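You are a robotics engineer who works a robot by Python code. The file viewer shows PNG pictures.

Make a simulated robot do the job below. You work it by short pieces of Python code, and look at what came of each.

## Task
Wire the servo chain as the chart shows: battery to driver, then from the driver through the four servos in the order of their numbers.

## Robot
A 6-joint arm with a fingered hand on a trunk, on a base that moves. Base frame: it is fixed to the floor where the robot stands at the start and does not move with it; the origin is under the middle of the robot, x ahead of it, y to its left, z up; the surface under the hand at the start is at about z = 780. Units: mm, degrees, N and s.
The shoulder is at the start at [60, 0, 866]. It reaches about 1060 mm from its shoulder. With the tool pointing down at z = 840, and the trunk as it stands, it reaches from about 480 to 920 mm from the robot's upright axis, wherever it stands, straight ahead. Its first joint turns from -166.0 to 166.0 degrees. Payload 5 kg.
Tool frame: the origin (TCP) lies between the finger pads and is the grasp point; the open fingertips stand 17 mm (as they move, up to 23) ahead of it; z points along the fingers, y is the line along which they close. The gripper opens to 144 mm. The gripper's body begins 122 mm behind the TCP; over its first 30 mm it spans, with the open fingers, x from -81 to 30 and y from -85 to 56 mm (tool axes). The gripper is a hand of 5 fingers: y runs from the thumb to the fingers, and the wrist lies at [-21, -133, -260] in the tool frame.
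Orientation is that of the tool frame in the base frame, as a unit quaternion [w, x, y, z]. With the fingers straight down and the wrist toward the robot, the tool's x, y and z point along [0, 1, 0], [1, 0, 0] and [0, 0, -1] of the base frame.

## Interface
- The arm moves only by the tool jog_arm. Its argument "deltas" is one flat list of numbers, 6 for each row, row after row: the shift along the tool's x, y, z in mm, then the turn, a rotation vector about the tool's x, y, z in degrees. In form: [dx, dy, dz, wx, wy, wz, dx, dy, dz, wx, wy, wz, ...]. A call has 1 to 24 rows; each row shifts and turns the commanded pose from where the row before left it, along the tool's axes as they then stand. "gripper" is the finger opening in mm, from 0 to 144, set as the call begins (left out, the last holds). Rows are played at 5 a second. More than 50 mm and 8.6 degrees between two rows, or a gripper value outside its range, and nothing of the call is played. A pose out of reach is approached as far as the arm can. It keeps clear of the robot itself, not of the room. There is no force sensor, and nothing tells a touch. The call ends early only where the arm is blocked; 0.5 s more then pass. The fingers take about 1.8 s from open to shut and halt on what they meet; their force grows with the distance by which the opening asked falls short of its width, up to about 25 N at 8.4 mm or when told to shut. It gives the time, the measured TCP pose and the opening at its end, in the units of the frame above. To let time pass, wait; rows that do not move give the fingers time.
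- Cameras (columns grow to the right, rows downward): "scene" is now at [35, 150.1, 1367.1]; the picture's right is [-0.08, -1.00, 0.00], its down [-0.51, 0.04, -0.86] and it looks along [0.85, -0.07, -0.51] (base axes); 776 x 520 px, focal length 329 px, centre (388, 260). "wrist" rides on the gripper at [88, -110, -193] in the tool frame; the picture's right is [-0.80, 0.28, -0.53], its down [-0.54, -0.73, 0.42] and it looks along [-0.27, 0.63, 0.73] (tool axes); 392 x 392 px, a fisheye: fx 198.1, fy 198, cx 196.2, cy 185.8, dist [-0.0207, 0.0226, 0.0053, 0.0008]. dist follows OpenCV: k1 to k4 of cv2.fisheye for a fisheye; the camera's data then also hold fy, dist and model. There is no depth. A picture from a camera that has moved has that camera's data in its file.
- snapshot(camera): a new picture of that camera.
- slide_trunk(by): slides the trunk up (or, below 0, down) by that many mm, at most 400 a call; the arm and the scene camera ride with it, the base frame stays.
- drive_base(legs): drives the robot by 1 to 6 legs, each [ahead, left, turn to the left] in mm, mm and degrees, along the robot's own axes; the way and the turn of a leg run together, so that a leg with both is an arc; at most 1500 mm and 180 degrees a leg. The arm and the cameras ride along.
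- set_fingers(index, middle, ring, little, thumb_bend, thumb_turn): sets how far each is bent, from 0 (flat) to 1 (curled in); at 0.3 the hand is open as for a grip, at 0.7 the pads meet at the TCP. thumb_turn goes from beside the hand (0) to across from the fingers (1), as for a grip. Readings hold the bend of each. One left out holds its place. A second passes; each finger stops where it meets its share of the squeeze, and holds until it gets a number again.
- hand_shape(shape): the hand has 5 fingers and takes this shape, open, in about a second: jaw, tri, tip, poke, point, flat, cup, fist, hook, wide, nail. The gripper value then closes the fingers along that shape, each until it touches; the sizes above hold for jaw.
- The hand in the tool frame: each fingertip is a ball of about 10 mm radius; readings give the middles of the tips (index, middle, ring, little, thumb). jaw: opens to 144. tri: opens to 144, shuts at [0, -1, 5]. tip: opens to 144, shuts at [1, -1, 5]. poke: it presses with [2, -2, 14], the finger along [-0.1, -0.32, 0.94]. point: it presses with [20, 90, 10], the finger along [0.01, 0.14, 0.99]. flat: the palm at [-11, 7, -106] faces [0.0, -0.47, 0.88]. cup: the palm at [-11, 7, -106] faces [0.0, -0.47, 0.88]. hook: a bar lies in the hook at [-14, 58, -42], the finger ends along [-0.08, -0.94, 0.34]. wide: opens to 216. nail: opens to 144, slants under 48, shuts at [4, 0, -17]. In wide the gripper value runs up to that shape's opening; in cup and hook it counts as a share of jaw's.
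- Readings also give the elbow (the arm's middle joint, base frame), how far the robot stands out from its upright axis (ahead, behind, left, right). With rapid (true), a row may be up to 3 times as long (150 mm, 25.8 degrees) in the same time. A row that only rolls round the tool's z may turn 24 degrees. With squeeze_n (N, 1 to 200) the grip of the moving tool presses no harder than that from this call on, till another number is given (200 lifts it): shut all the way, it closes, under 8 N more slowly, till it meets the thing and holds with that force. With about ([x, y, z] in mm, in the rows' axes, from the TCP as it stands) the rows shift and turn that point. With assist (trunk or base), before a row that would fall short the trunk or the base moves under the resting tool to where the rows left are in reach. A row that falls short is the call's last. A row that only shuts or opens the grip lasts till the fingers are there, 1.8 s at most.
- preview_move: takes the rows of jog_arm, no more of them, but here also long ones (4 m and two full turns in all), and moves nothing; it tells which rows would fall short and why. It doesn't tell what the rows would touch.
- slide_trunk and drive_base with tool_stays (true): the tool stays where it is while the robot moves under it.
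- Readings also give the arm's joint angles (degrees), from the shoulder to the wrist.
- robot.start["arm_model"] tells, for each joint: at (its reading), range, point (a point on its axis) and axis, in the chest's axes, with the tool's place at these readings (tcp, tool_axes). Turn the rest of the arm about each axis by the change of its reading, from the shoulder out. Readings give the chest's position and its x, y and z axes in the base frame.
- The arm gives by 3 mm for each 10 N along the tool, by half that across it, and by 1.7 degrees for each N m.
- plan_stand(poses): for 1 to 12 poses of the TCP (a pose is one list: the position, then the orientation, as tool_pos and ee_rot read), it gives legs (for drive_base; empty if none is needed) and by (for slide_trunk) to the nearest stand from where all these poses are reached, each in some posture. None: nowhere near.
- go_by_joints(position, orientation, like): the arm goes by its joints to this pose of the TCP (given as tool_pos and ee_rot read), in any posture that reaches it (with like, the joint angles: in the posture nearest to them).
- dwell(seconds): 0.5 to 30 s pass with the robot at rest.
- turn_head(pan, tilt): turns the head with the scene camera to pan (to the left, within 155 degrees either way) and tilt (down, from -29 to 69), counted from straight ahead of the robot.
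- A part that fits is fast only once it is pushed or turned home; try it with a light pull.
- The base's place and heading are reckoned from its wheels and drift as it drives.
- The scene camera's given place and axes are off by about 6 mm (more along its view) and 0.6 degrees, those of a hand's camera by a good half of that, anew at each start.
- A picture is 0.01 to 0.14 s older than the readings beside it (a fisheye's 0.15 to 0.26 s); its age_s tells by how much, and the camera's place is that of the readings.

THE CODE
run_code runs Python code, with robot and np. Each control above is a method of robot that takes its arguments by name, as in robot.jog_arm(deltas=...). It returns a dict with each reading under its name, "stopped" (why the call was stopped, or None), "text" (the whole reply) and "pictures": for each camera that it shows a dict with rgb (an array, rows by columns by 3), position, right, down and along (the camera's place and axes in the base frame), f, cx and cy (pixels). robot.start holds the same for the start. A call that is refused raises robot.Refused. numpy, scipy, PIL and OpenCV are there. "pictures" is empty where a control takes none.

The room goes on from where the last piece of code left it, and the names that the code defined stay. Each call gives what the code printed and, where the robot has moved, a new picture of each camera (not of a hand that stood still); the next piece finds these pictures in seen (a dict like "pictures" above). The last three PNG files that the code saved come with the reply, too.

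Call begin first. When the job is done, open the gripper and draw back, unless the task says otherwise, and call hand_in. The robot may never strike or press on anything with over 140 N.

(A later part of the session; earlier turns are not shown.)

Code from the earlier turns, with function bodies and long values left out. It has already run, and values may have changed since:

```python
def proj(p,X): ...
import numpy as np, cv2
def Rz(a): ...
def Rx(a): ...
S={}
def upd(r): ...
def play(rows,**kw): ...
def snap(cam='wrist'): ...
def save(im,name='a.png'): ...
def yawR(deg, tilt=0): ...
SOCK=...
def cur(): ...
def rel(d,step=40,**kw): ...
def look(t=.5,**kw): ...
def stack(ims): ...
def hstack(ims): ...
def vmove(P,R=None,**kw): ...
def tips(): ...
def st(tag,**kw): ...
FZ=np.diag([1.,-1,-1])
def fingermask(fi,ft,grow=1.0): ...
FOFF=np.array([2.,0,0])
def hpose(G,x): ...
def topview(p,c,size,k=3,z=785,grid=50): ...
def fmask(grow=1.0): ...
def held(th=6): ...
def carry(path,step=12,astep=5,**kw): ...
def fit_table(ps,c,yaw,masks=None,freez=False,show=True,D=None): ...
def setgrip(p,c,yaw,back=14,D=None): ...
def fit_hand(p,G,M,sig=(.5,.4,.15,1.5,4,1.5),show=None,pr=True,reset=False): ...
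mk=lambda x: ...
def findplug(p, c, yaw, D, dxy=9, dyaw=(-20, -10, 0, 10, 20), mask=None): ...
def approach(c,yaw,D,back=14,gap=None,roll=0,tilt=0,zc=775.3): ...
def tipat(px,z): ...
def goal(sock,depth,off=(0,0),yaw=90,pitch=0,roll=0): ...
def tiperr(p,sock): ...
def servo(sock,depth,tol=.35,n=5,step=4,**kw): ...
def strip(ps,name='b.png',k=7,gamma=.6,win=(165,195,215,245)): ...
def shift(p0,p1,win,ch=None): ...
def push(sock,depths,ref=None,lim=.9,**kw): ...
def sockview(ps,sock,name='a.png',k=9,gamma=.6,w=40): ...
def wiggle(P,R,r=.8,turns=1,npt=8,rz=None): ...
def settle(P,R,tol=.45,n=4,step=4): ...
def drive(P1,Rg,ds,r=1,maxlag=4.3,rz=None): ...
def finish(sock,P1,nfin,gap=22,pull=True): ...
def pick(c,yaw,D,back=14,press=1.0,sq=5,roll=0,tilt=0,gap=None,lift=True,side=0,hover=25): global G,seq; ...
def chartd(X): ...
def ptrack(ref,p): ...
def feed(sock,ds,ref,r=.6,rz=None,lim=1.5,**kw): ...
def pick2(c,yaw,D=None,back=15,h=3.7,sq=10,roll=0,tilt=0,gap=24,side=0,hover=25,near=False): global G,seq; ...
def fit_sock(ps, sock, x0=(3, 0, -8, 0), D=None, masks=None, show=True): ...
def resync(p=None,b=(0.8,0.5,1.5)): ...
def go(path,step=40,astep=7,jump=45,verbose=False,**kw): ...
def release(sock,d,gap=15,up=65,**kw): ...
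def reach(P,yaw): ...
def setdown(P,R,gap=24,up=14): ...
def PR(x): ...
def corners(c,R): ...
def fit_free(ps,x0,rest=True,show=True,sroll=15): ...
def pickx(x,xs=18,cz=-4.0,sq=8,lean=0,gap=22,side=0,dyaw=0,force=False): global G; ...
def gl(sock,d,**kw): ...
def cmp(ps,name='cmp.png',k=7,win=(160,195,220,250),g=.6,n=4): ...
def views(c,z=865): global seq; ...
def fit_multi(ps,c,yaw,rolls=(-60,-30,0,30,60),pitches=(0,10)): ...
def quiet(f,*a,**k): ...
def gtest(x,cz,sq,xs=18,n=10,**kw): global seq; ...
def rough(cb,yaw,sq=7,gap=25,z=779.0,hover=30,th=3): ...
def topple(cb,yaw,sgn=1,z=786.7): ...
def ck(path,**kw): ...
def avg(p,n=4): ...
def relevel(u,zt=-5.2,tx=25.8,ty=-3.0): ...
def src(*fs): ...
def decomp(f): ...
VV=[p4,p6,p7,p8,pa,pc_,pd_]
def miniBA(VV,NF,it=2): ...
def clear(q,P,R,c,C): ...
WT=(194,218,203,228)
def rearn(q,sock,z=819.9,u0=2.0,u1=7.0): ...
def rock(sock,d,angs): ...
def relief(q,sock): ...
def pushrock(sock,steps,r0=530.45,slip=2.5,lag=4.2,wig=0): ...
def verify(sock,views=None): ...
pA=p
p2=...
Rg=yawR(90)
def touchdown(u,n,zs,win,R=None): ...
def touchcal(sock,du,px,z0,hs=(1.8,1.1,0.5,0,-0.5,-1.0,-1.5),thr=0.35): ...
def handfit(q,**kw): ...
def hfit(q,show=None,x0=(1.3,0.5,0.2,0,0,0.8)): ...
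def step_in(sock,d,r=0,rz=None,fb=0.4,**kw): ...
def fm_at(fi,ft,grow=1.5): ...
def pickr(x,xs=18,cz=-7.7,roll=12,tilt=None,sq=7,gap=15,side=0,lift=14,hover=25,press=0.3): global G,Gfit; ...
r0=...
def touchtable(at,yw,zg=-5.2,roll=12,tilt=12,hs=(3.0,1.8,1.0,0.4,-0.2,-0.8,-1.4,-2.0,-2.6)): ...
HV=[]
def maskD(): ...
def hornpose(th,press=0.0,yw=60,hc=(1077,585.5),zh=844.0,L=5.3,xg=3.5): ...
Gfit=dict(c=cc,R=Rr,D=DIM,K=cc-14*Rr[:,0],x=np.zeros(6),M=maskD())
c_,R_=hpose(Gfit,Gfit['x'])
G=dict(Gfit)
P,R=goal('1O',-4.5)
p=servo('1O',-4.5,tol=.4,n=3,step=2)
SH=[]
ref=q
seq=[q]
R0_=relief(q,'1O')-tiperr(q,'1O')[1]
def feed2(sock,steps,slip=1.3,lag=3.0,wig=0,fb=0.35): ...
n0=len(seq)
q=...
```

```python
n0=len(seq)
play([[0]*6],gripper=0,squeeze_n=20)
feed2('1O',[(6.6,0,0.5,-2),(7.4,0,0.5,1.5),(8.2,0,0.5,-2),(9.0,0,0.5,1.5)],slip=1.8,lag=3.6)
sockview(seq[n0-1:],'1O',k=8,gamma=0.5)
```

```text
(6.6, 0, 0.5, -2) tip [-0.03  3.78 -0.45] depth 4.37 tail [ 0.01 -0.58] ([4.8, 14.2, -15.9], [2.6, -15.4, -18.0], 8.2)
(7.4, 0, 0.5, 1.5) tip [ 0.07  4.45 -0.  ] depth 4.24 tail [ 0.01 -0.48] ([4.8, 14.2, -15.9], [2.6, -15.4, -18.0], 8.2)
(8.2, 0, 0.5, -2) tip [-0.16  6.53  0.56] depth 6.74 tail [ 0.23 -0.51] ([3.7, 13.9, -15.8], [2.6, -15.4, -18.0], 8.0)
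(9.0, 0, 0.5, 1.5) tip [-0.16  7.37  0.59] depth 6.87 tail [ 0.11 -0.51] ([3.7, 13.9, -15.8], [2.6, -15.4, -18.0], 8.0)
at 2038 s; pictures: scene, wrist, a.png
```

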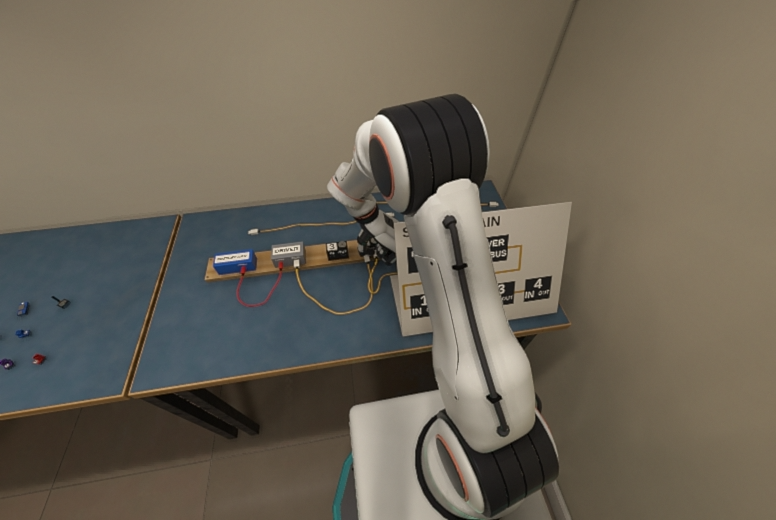

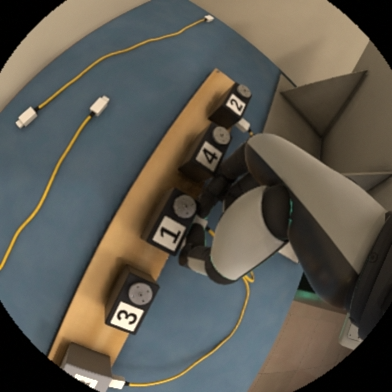

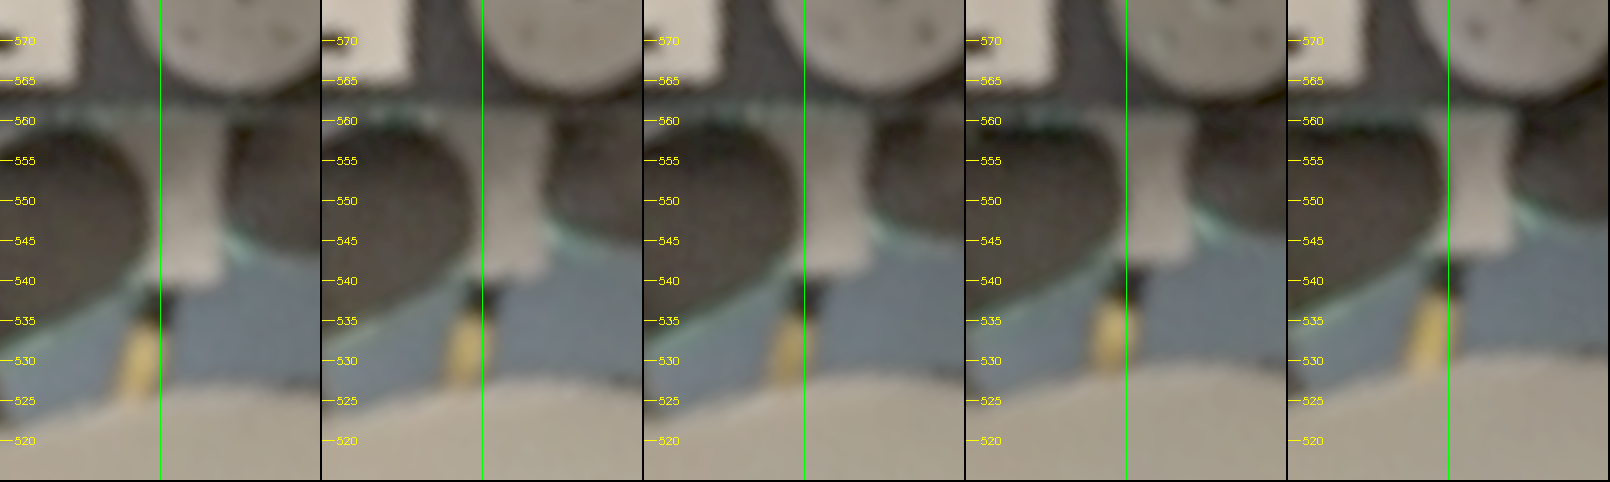

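```python
n0=len(seq)
feed2('1O',[(9.8,0,0,-1.5),(10.6,0,0,0.5)],slip=2.2,lag=3.8)
sockview(seq[n0-1:],'1O',k=8,gamma=0.5,name='b.png')
vmove(*goal('1O',8.0,off=(0,0.4)),step=1); q=st('eased'); print(tiperr(q,'1O').round(2))
play([[0]*6],gripper=0,squeeze_n=6)
play([[0]*6],gripper=14); q=st('open')
rel((0,-1,6),step=2); q=st('up6'); rel((0,-2,20),step=6); rel((0,0,45),step=15); q=st('up')
sockview(seq[-4:],'1O',k=8,gamma=0.5)
```

```text
(9.8, 0, 0, -1.5) tip [0.1  8.01 0.23] depth 8.62 tail [ 0.31 -0.32] ([3.7, 13.9, -15.8], [2.6, -15.4, -18.0], 7.8)
(10.6, 0, 0, 0.5) tip [-0.    8.3   0.26] depth 8.87 tail [ 0.53 -0.33] ([3.7, 13.9, -15.8], [2.6, -15.4, -18.0], 8.3)
eased [1072.5   551.49  806.86] [0.12 0.   0.52] ([3.7, 13.9, -15.8], [4.1, -15.4, -18.6], 7.8)
[-0.08  7.84  0.86]
open [1072.88  552.1   806.18] [ 0.23 -0.03  0.5 ] ([4.4, 16.6, -16.2], [3.5, -18.1, -17.7], 12.4)
up6 [1071.89  551.17  811.97] [0.11 0.04 0.52] ([4.4, 18.6, -15.2], [3.5, -18.1, -17.7], 13.5)
up [1073.44  549.1   877.25] [0.21 0.04 0.51] ([4.4, 18.7, -15.9], [3.5, -18.1, -17.7], 14.8)
at 2049 s; pictures: scene, wrist, b.png, a.png
```

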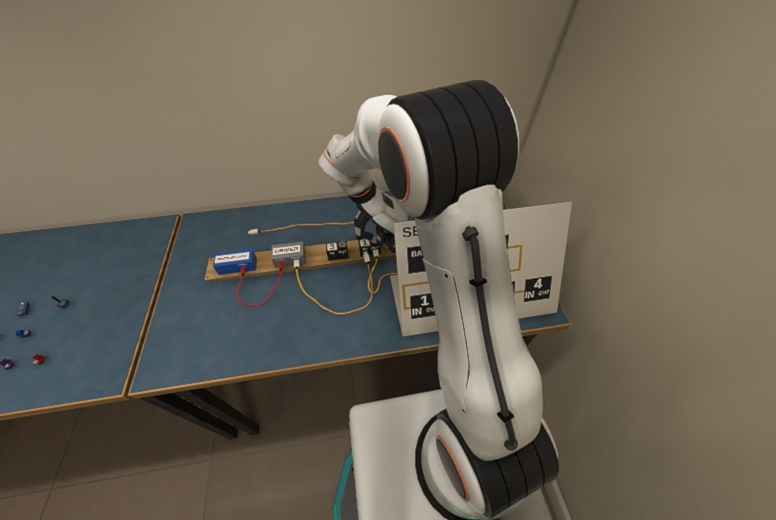

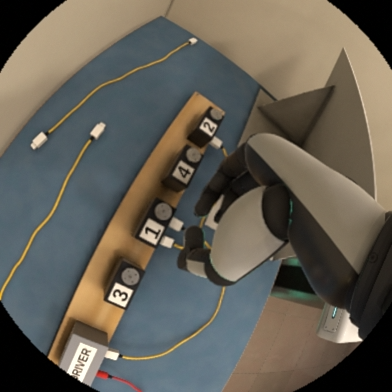

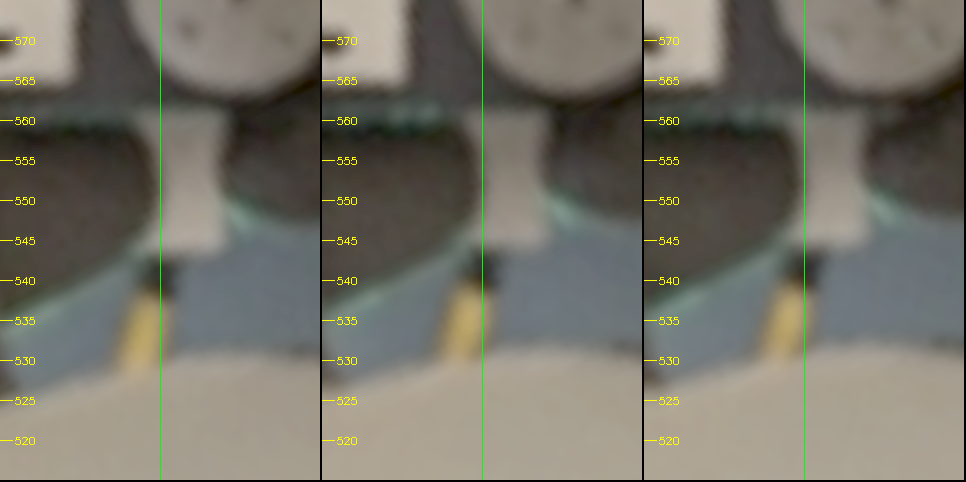

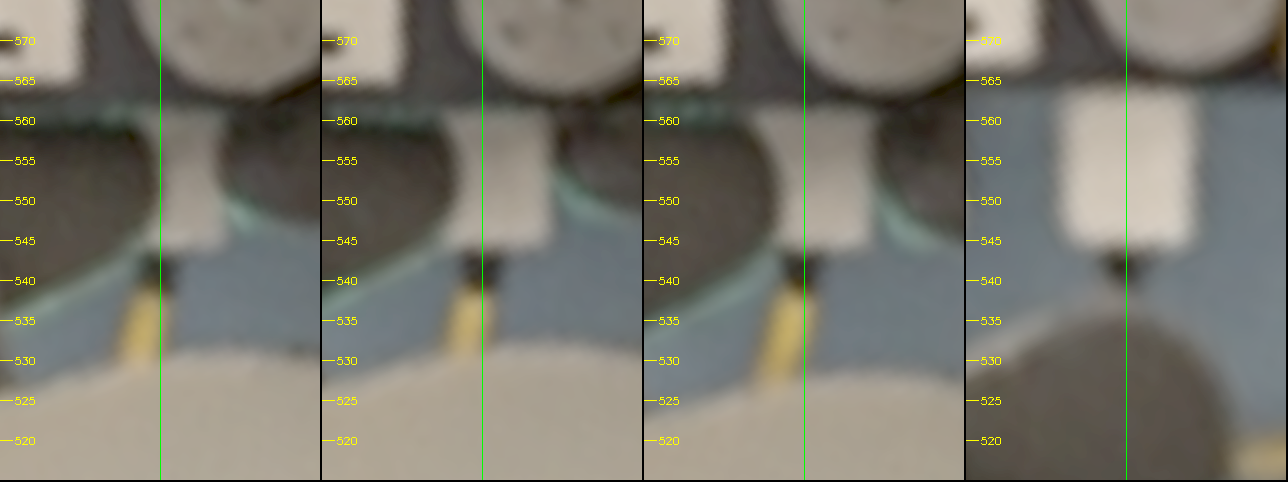

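```python
go([(np.array((1110,585,890))-S['bias'],yawR(110))],step=20)
x,ps=verify('1O',[((1125,600,885),135),((1107,600,885),150),((1170,590,885),115)])
x=fit_sock(ps,'1I',x0=(7,0,-4,0),masks=[fmask(2)]*len(ps),show=False)
save(hstack([topview(q,(1061,545),(80,70),k=6,z=818,grid=20) for q in ps]),'a.png')
save(topview(ps[0],(1100,600),(900,600),k=1.6,z=783,grid=100),'b.png')
```

```text
v [1124.59  600.8   885.79] [0.17 0.05 0.53] ([4.4, 18.7, -15.9], [3.5, -18.1, -17.7], 14.8)
v [1107.47  600.68  885.65] [0.19 0.   0.62] ([4.4, 18.7, -15.9], [3.5, -18.1, -17.7], 14.8)
v [1170.73  590.93  884.8 ] [0.19 0.33 0.6 ] ([4.4, 18.7, -15.9], [3.5, -18.1, -17.7], 14.8)
1O depth 6.87 yaw -0.7 pitch 0.4 roll 2.7 off -0.04 -0.06
1I depth -0.18 yaw 7.6 pitch -33.7 roll -5.4 off -0.22 0.53
at 2056 s; pictures: scene, wrist, f.png, a.png, b.png
```

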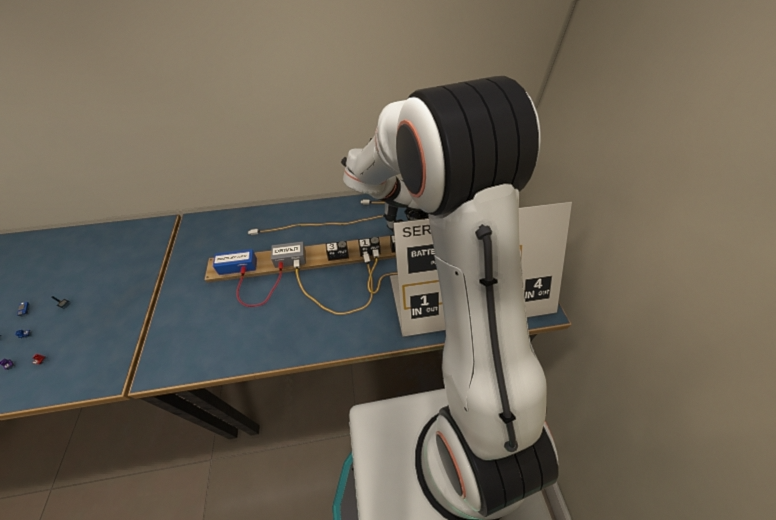

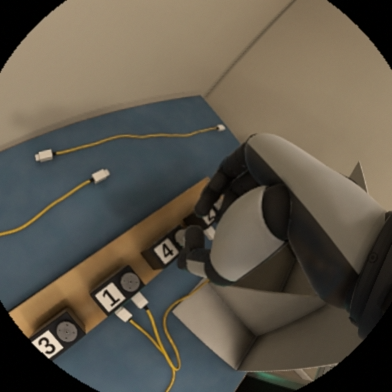

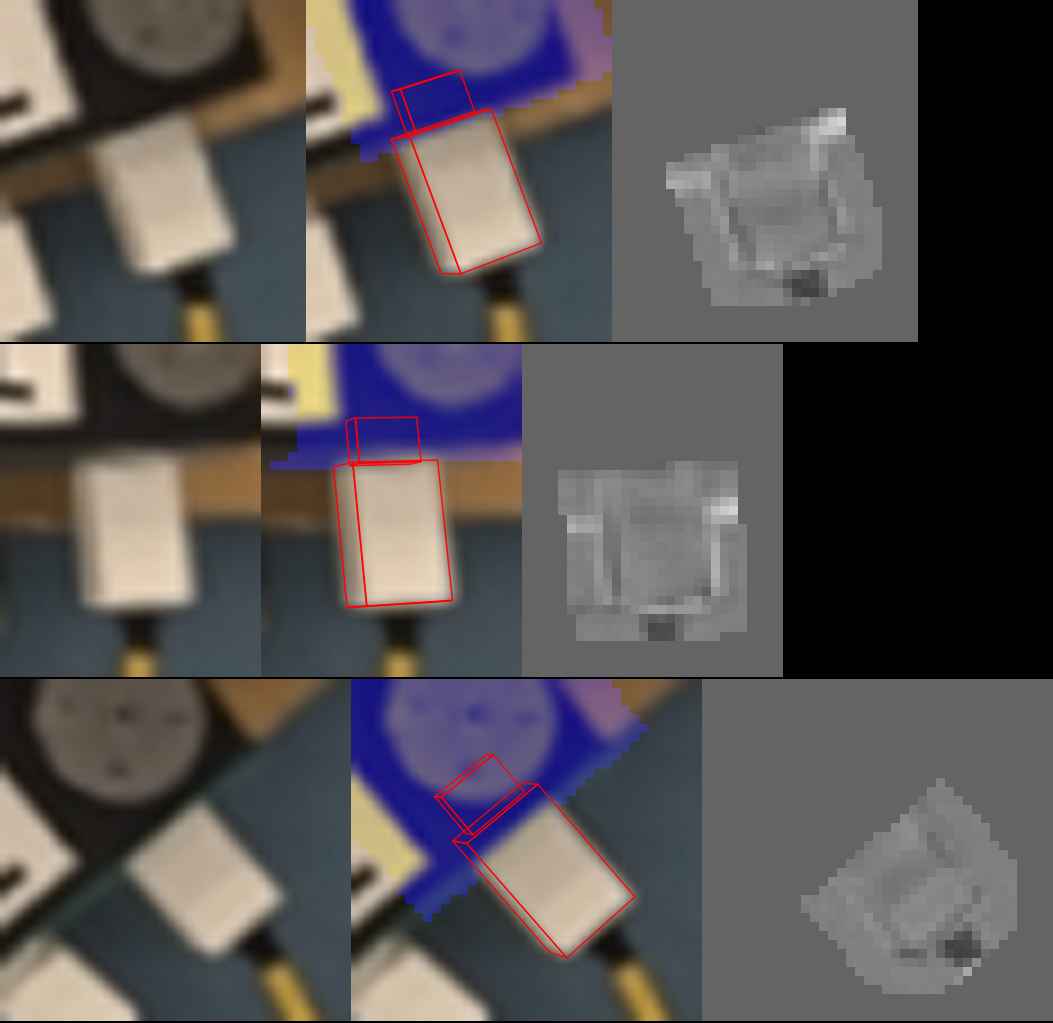

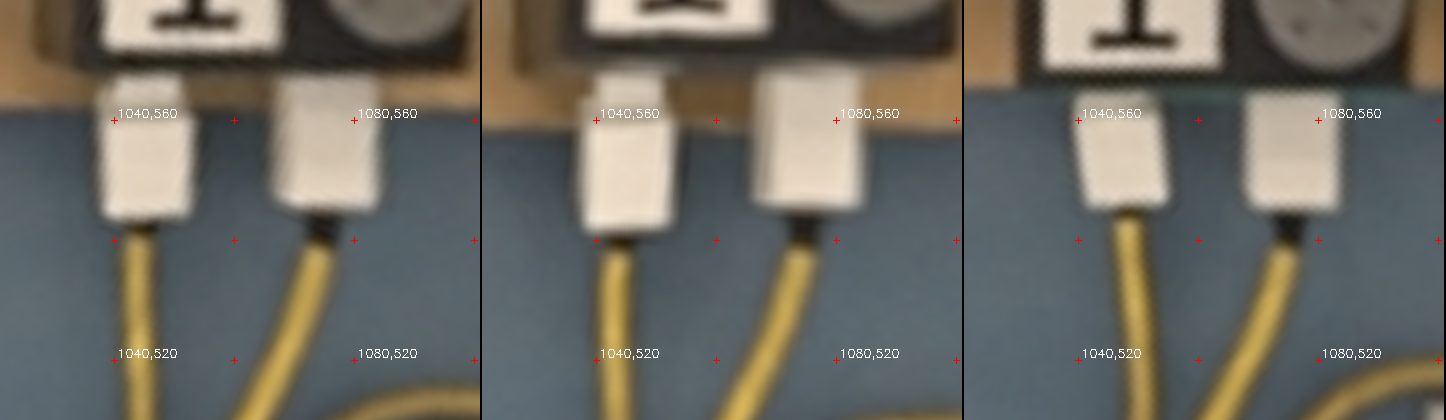

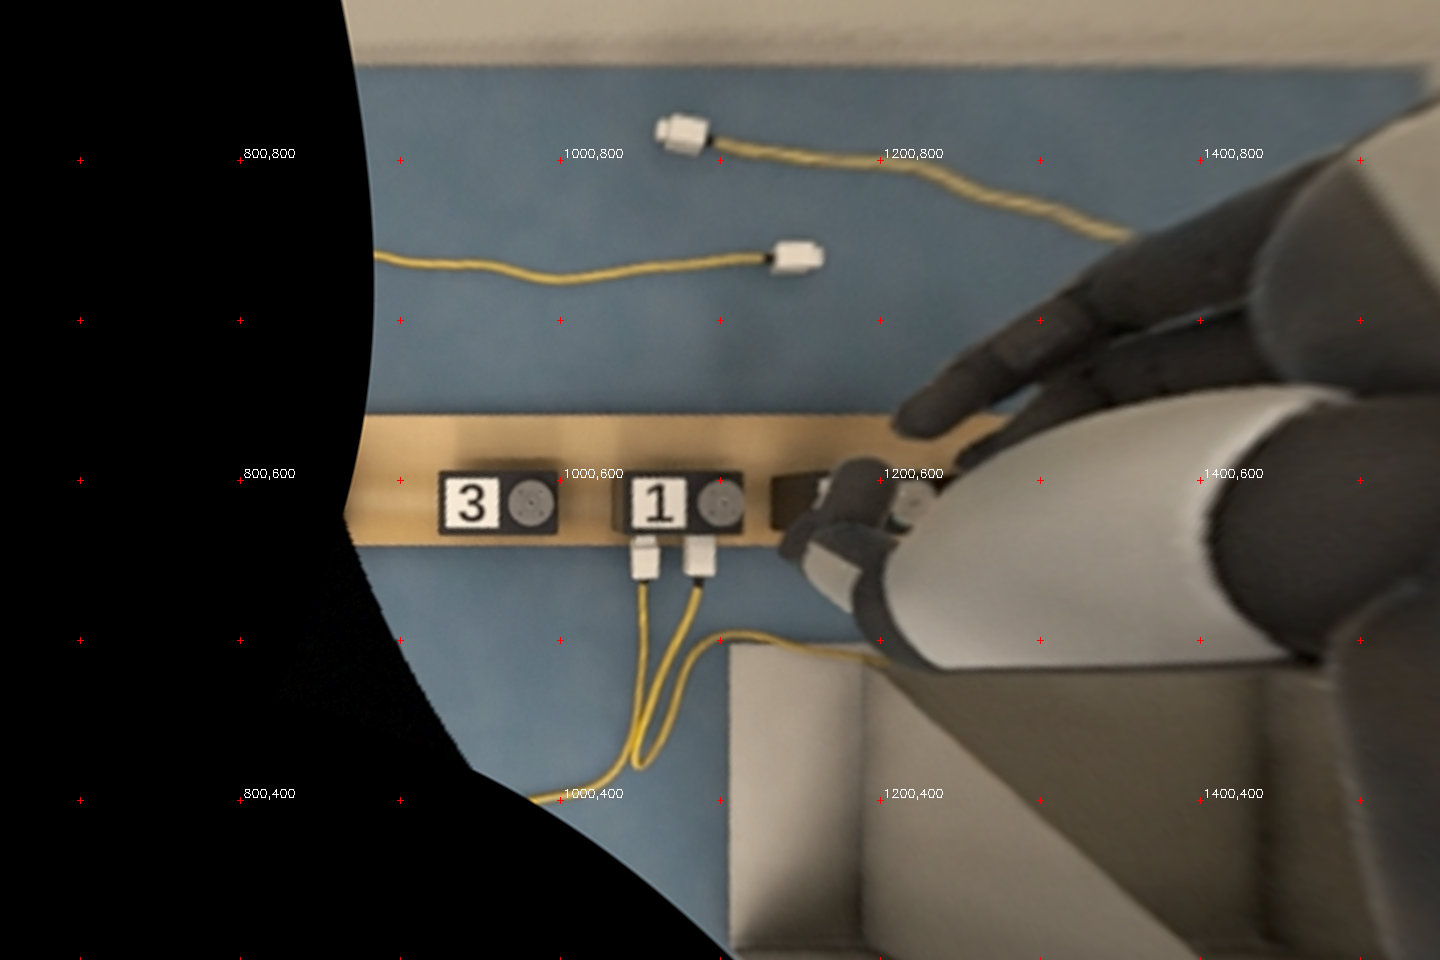

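```python
print('t1583'); x=fit_sock([VV[8],VV[9]],'1I',x0=(7,0,-4,0),show=False)
print('t1901'); x=fit_sock([HV[2],HV[3]],'1I',x0=(6,0,-8,0),show=False)
ims=[topview(q,(1050,545),(50,60),k=5,z=818,grid=20) for q in (VV[8],VV[9],pA,HV[0],HV[1],HV[2],HV[3],ref)]
save(stack([hstack(ims[:4]),hstack(ims[4:])]),'a.png')
```

```text
t1583
1I depth 6.84 yaw 1.3 pitch -1.4 roll -1.4 off -0.28 0.45
t1901
1I depth -0.06 yaw 7.4 pitch -33.7 roll -4.7 off -0.18 0.40
at 2056 s; pictures: a.png
```

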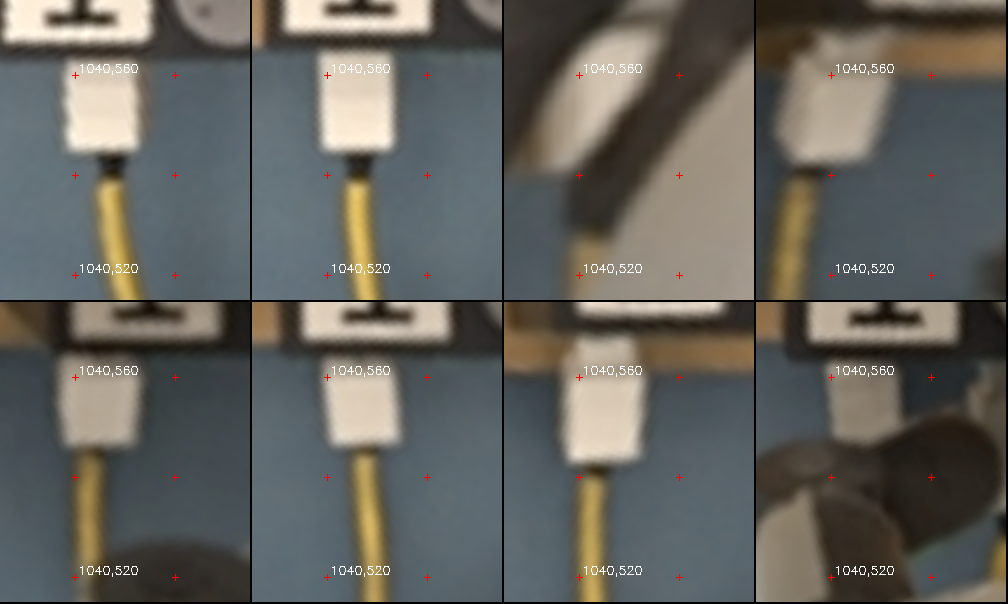

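```python
for nm,q in (('p2',p2),('r0',r0)):
    print(nm,q['Pv'].round(1))
    for x0 in ((7,0,-2,0),(1,4,-28,0)): x=fit_sock([q],'1I',x0=x0,show=False,masks=[fingermask(np.array((4,14.7,-15.9))+FOFF,np.array((2.7,-15.6,-17.7))+FOFF,3)])
save(hstack([topview(q,(1050,545),(50,60),k=6,z=818,grid=20) for q in (p2,r0)]),'a.png')
x=fit_sock([pA,HV[0]],'DB',x0=(7,0,-2,0))
```

```text
p2 [1001.1  500.   850.3]
1I depth 6.45 yaw -1.2 pitch 1.4 roll -6.0 off -0.36 -0.01
1I depth 2.35 yaw 10.2 pitch -13.1 roll -6.5 off -0.35 0.12
r0 [965.1 473.5 784.3]
1I depth 9.30 yaw -18.8 pitch -24.8 roll 0.4 off -0.80 -0.74
1I depth -4.37 yaw 25.2 pitch -53.3 roll -2.6 off -0.02 -0.04
DB depth 6.78 yaw 1.0 pitch -4.8 roll 1.0 off -0.25 0.58
at 2056 s; pictures: a.png, f.png
```

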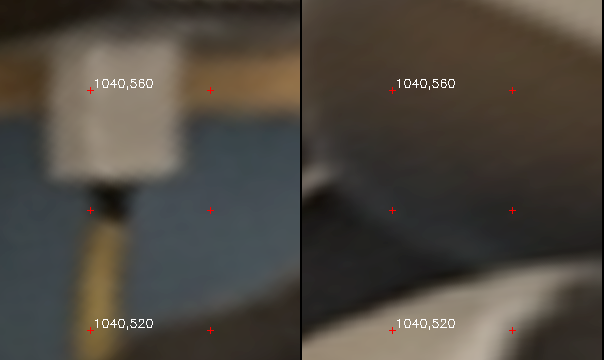

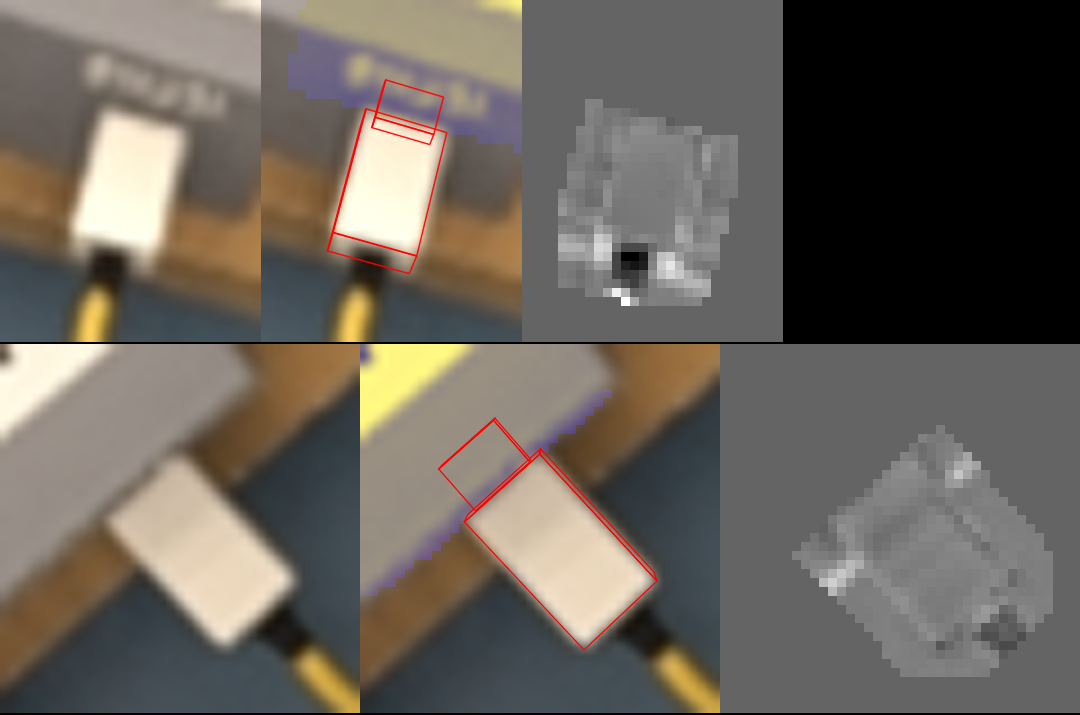

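```python
R180=yawR(180)
print(go([(np.array((1050,570,890))-S['bias'],yawR(140)),(np.array((950,545,870))-S['bias'],R180)],step=25,gripper=8))
WIX=(190,196,212,216)
def touchdown(u,n,zs,win,R=None):
    R=Rg if R is None else R
    vmove((u,n,zs[0]+4),R,step=8); p=look(); S['bias']=p['Pv']-S['cmd'][0]
    vmove((u,n,zs[0]),R,step=3); r0=look(); S['bias']=S['bias']+0.5*(r0['Pv']-np.array((u,n,zs[0])))
    for z in zs[1:]:
        vmove((u,n,z),R,step=2); p=look(); sh=shift(r0,p,win)
        print(round(z,1),p['Pv'].round(2),p['nf'],sh.round(2),tips())
        if p['Pv'][2]-z>1.2 or np.hypot(*sh)>0.7: break
    rel((0,0,7),step=3)
    return p
p=touchdown(950,568-22.5,np.arange(837,820,-1.0),WIX,R180)
```

```text
True
836.0 [950.53 545.59 836.56] 8 [ 0.35 -0.02] ([4.0, 15.3, -15.3], [2.9, -14.9, -17.8], 8.1)
835.0 [950.56 545.64 835.05] 8 [ 1.14 -0.86] ([4.0, 15.3, -15.3], [2.9, -14.9, -17.8], 8.1)
at 2065 s; pictures: scene, wrist
```

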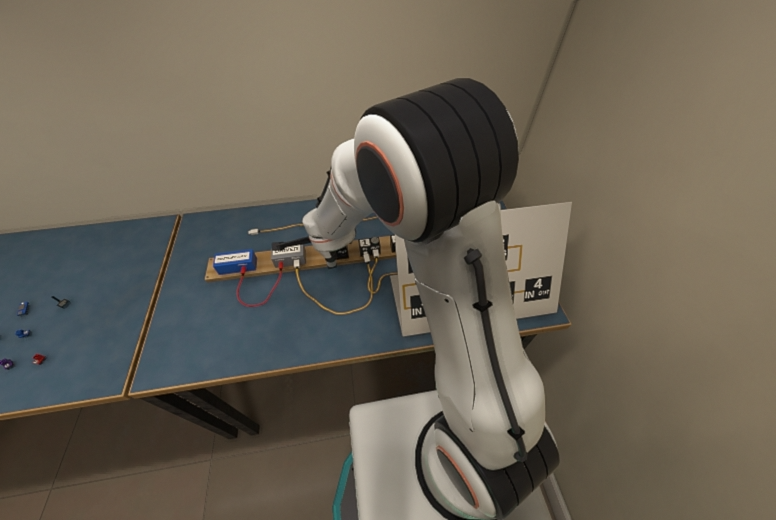

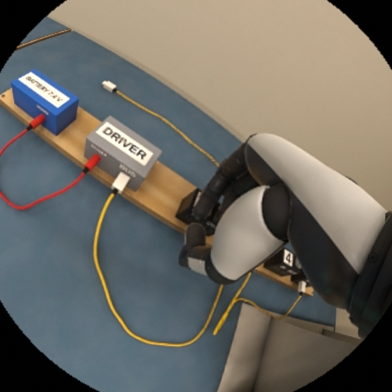

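```python
def touchlag(u,n,zs,R):
    vmove((u,n,zs[0]+4),R,step=8); p=look(); S['bias']=p['Pv']-S['cmd'][0]
    vmove((u,n,zs[0]),R,step=3); r0=look(); S['bias']=S['bias']+0.5*(r0['Pv']-np.array((u,n,zs[0])))
    out=[]
    for z in zs[1:]:
        vmove((u,n,z),R,step=2); p=look(); out.append((round(z,1),round(p['Pv'][2],2)))
        if p['Pv'][2]-z>1.3: break
    print('edge y %.1f'%(568-p['Pv'][1]),out,tips())
    rel((0,0,8),step=3)
for y in (22.5,30,40):
    vmove((950,568-y,843),R180,step=6)
    touchlag(950,568-y,np.arange(836 if y<25 else 834,816,-1.2),R180)
vmove((950,535,870),R180,step=10)
```

```text
edge y 22.1 [(np.float64(834.8), np.float64(834.61)), (np.float64(833.6), np.float64(833.24)), (np.float64(832.4), np.float64(833.11)), (np.float64(831.2), np.float64(832.64))] ([4.1, 14.3, -16.3], [2.9, -14.9, -17.8], 8.0)
edge y 29.9 [(np.float64(832.8), np.float64(833.14)), (np.float64(831.6), np.float64(830.97)), (np.float64(830.4), np.float64(831.12)), (np.float64(829.2), np.float64(830.38)), (np.float64(828.0), np.float64(830.5))] ([4.0, 14.6, -16.1], [2.9, -14.9, -17.8], 8.3)
edge y 39.0 [(np.float64(832.8), np.float64(833.33)), (np.float64(831.6), np.float64(832.07)), (np.float64(830.4), np.float64(831.0)), (np.float64(829.2), np.float64(829.4)), (np.float64(828.0), np.float64(829.04)), (np.float64(826.8), np.float64(828.37))] ([4.6, 15.5, -15.8], [2.9, -14.9, -17.8], 8.4)
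at 2093 s; pictures: scene, wrist
```

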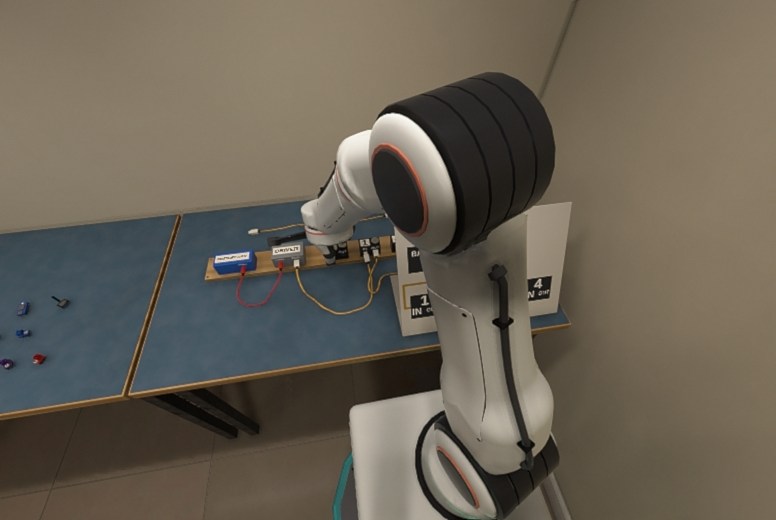

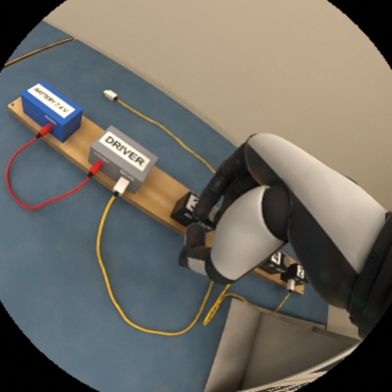

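```python
s=snap('scene'); C0=np.array(s['position']); print(C0.round(),np.round(s['along'],2),S['r']['chest position'],S['r']['head pan, tilt'])
for yw in (90,110,135,180):
  for dn,dz,tl in ((380,300,30),(450,330,30),(450,450,40),(520,420,35),(400,420,45)):
    P=np.array((C0[0]-60,C0[1]+dn,C0[2]-dz))
    R=Rx(-tl)@yawR(yw)
    ok,txt=ck([((950,535,950),R180),(P,R)])
    print(yw,dn,dz,tl,ok,txt[-2][-60:],txt[-1][-50:] if not ok else '')
```

```text
[1008.  -41. 1574.] [ 0.1   0.61 -0.79] [998.3, -564.6, 1104.8] [-10.0, 52.0]
90 380 300 30 False 9. 1274.] q [-36.   5.  82. -93. 164.  34.] err 71.5 jump 19 all': (326, 'upper'), 'chart': (80, 'palm')} False
90 450 330 30 False 9. 1244.] q [-33.  15.  73. -96. 164.  30.] err 60.6 jump 23 all': (326, 'upper'), 'chart': (80, 'palm')} False
90 450 450 40 False 9. 1124.] q [-31.  28.  75. -92. 164.  29.] err 35.8 jump 18 all': (326, 'upper'), 'chart': (80, 'palm')} False
90 520 420 35 False 9. 1154.] q [-29.  32.  62. -97. 164.  26.] err 47.4 jump 24 all': (326, 'upper'), 'chart': (80, 'palm')} False
90 400 420 45 False 9. 1154.] q [-32.  20.  83. -89. 164.  29.] err 52.1 jump 18 all': (326, 'upper'), 'chart': (80, 'palm')} False
110 380 300 30 False 9. 1274.] q [-38.   6.  79. -96. 164.  16.] err 34.9 jump 27 all': (326, 'upper'), 'chart': (80, 'palm')} False
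110 450 330 30 False 9. 1244.] q [-34.  17.  68. -99. 164.  12.] err 23.9 jump 23 all': (326, 'upper'), 'chart': (80, 'palm')} False
110 450 450 40 True 09. 1124.] q [-31.  29.  71. -93. 163.  13.] err 0.0 jump 22 
110 520 420 35 False 9. 1154.] q [-29.  34.  57. -98. 164.   8.] err 11.5 jump 20 all': (326, 'upper'), 'chart': (80, 'palm')} False
110 400 420 45 False 9. 1154.] q [-33.  21.  79. -91. 164.  11.] err 14.7 jump 18 all': (326, 'upper'), 'chart': (80, 'palm')} False
135 380 300 30 True 39. 1274.] q [-37.   5.  77. -84. 152.   6.] err 0.0 jump 20 
135 450 330 30 True 09. 1244.] q [-32.  14.  70. -78. 144.   9.] err 0.0 jump 22 
135 450 450 40 True 09. 1124.] q [-30.  20.  80. -63. 129.  19.] err 0.0 jump 16 
135 520 420 35 True 79. 1154.] q [-27.  27.  64. -70. 134.  13.] err 0.0 jump 19 
135 400 420 45 True 59. 1154.] q [-31.  16.  83. -67. 139.  12.] err 0.0 jump 18 
180 380 300 30 True 39. 1274.] q [-27.  -7.  87. -41. 114. -10.] err 0.0 jump 16 
180 450 330 30 True 09. 1244.] q [-23.   3.  82. -38. 108. -11.] err 0.0 jump 20 
180 450 450 40 True 09. 1124.] q [-21.   9.  91. -29.  99.  -9.] err 0.0 jump 26 
180 520 420 35 True 79. 1154.] q [-19.  16.  78. -32. 101. -12.] err 0.0 jump 27 
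180 400 420 45 True 59. 1154.] q [-22.   5.  93. -32. 108. -12.] err 0.0 jump 25
at 2093 s; pictures: none, as the robot has not moved
```

```python
HS=[]
poses=[((900,380,1230),Rx(-25)@yawR(180)),((880,380,1230),Rx(-30)@yawR(140)),((850,420,1120),Rx(-38)@yawR(118))]
print(go([((950,520,960),R180)],step=30))
upd(robot.turn_head(pan=5,tilt=42))
for P,R in poses:
    if go([(P,R)],step=40):
        upd(robot.dwell(seconds=0.6)); s=snap('scene'); s['P'],s['R']=cur(); s['ft']=np.array(S['r']['fingertips']); HS.append(s)
def handview(s,k=9,w=110):
    uv=proj(s,np.array([s['P']+s['R']@np.array((-10,0,-60))]))[0]
    x0,y0=int(uv[0]-w/2),int(uv[1]-w/2)
    im=cv2.resize((255*(s['rgb'][y0:y0+w,x0:x0+w]/255.)**0.6).astype(np.uint8),None,fx=k,fy=k,interpolation=cv2.INTER_CUBIC)
    for X in s['ft']:
        q=proj(s,np.array([s['P']+s['R']@X]))[0]; cv2.circle(im,(int((q[0]-x0)*k),int((q[1]-y0)*k)),3,(255,0,0),-1)
    s['o']=(x0,y0,k); return im
for i,s in enumerate(HS): save(handview(s),'h%d.png'%i)
```

```text
True
  {'table': (340, 'upper'), 'board': (313, 'knuckles'), 'wall': (271, 'cam'), 'rwall': (328, 'upper'), 'chart': (207, 'knuckles')} False
REFUSED
  [ 850.  420. 1120.] q [-38.  36.  58. -91. 164.  11.] err 2.8 jump 10
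  {'table': (340, 'upper'), 'board': (313, 'knuckles'), 'wall': (271, 'cam'), 'rwall': (328, 'upper'), 'chart': (207, 'knuckles')} False
at 2100 s; pictures: scene, wrist, h0.png, h1.png
```

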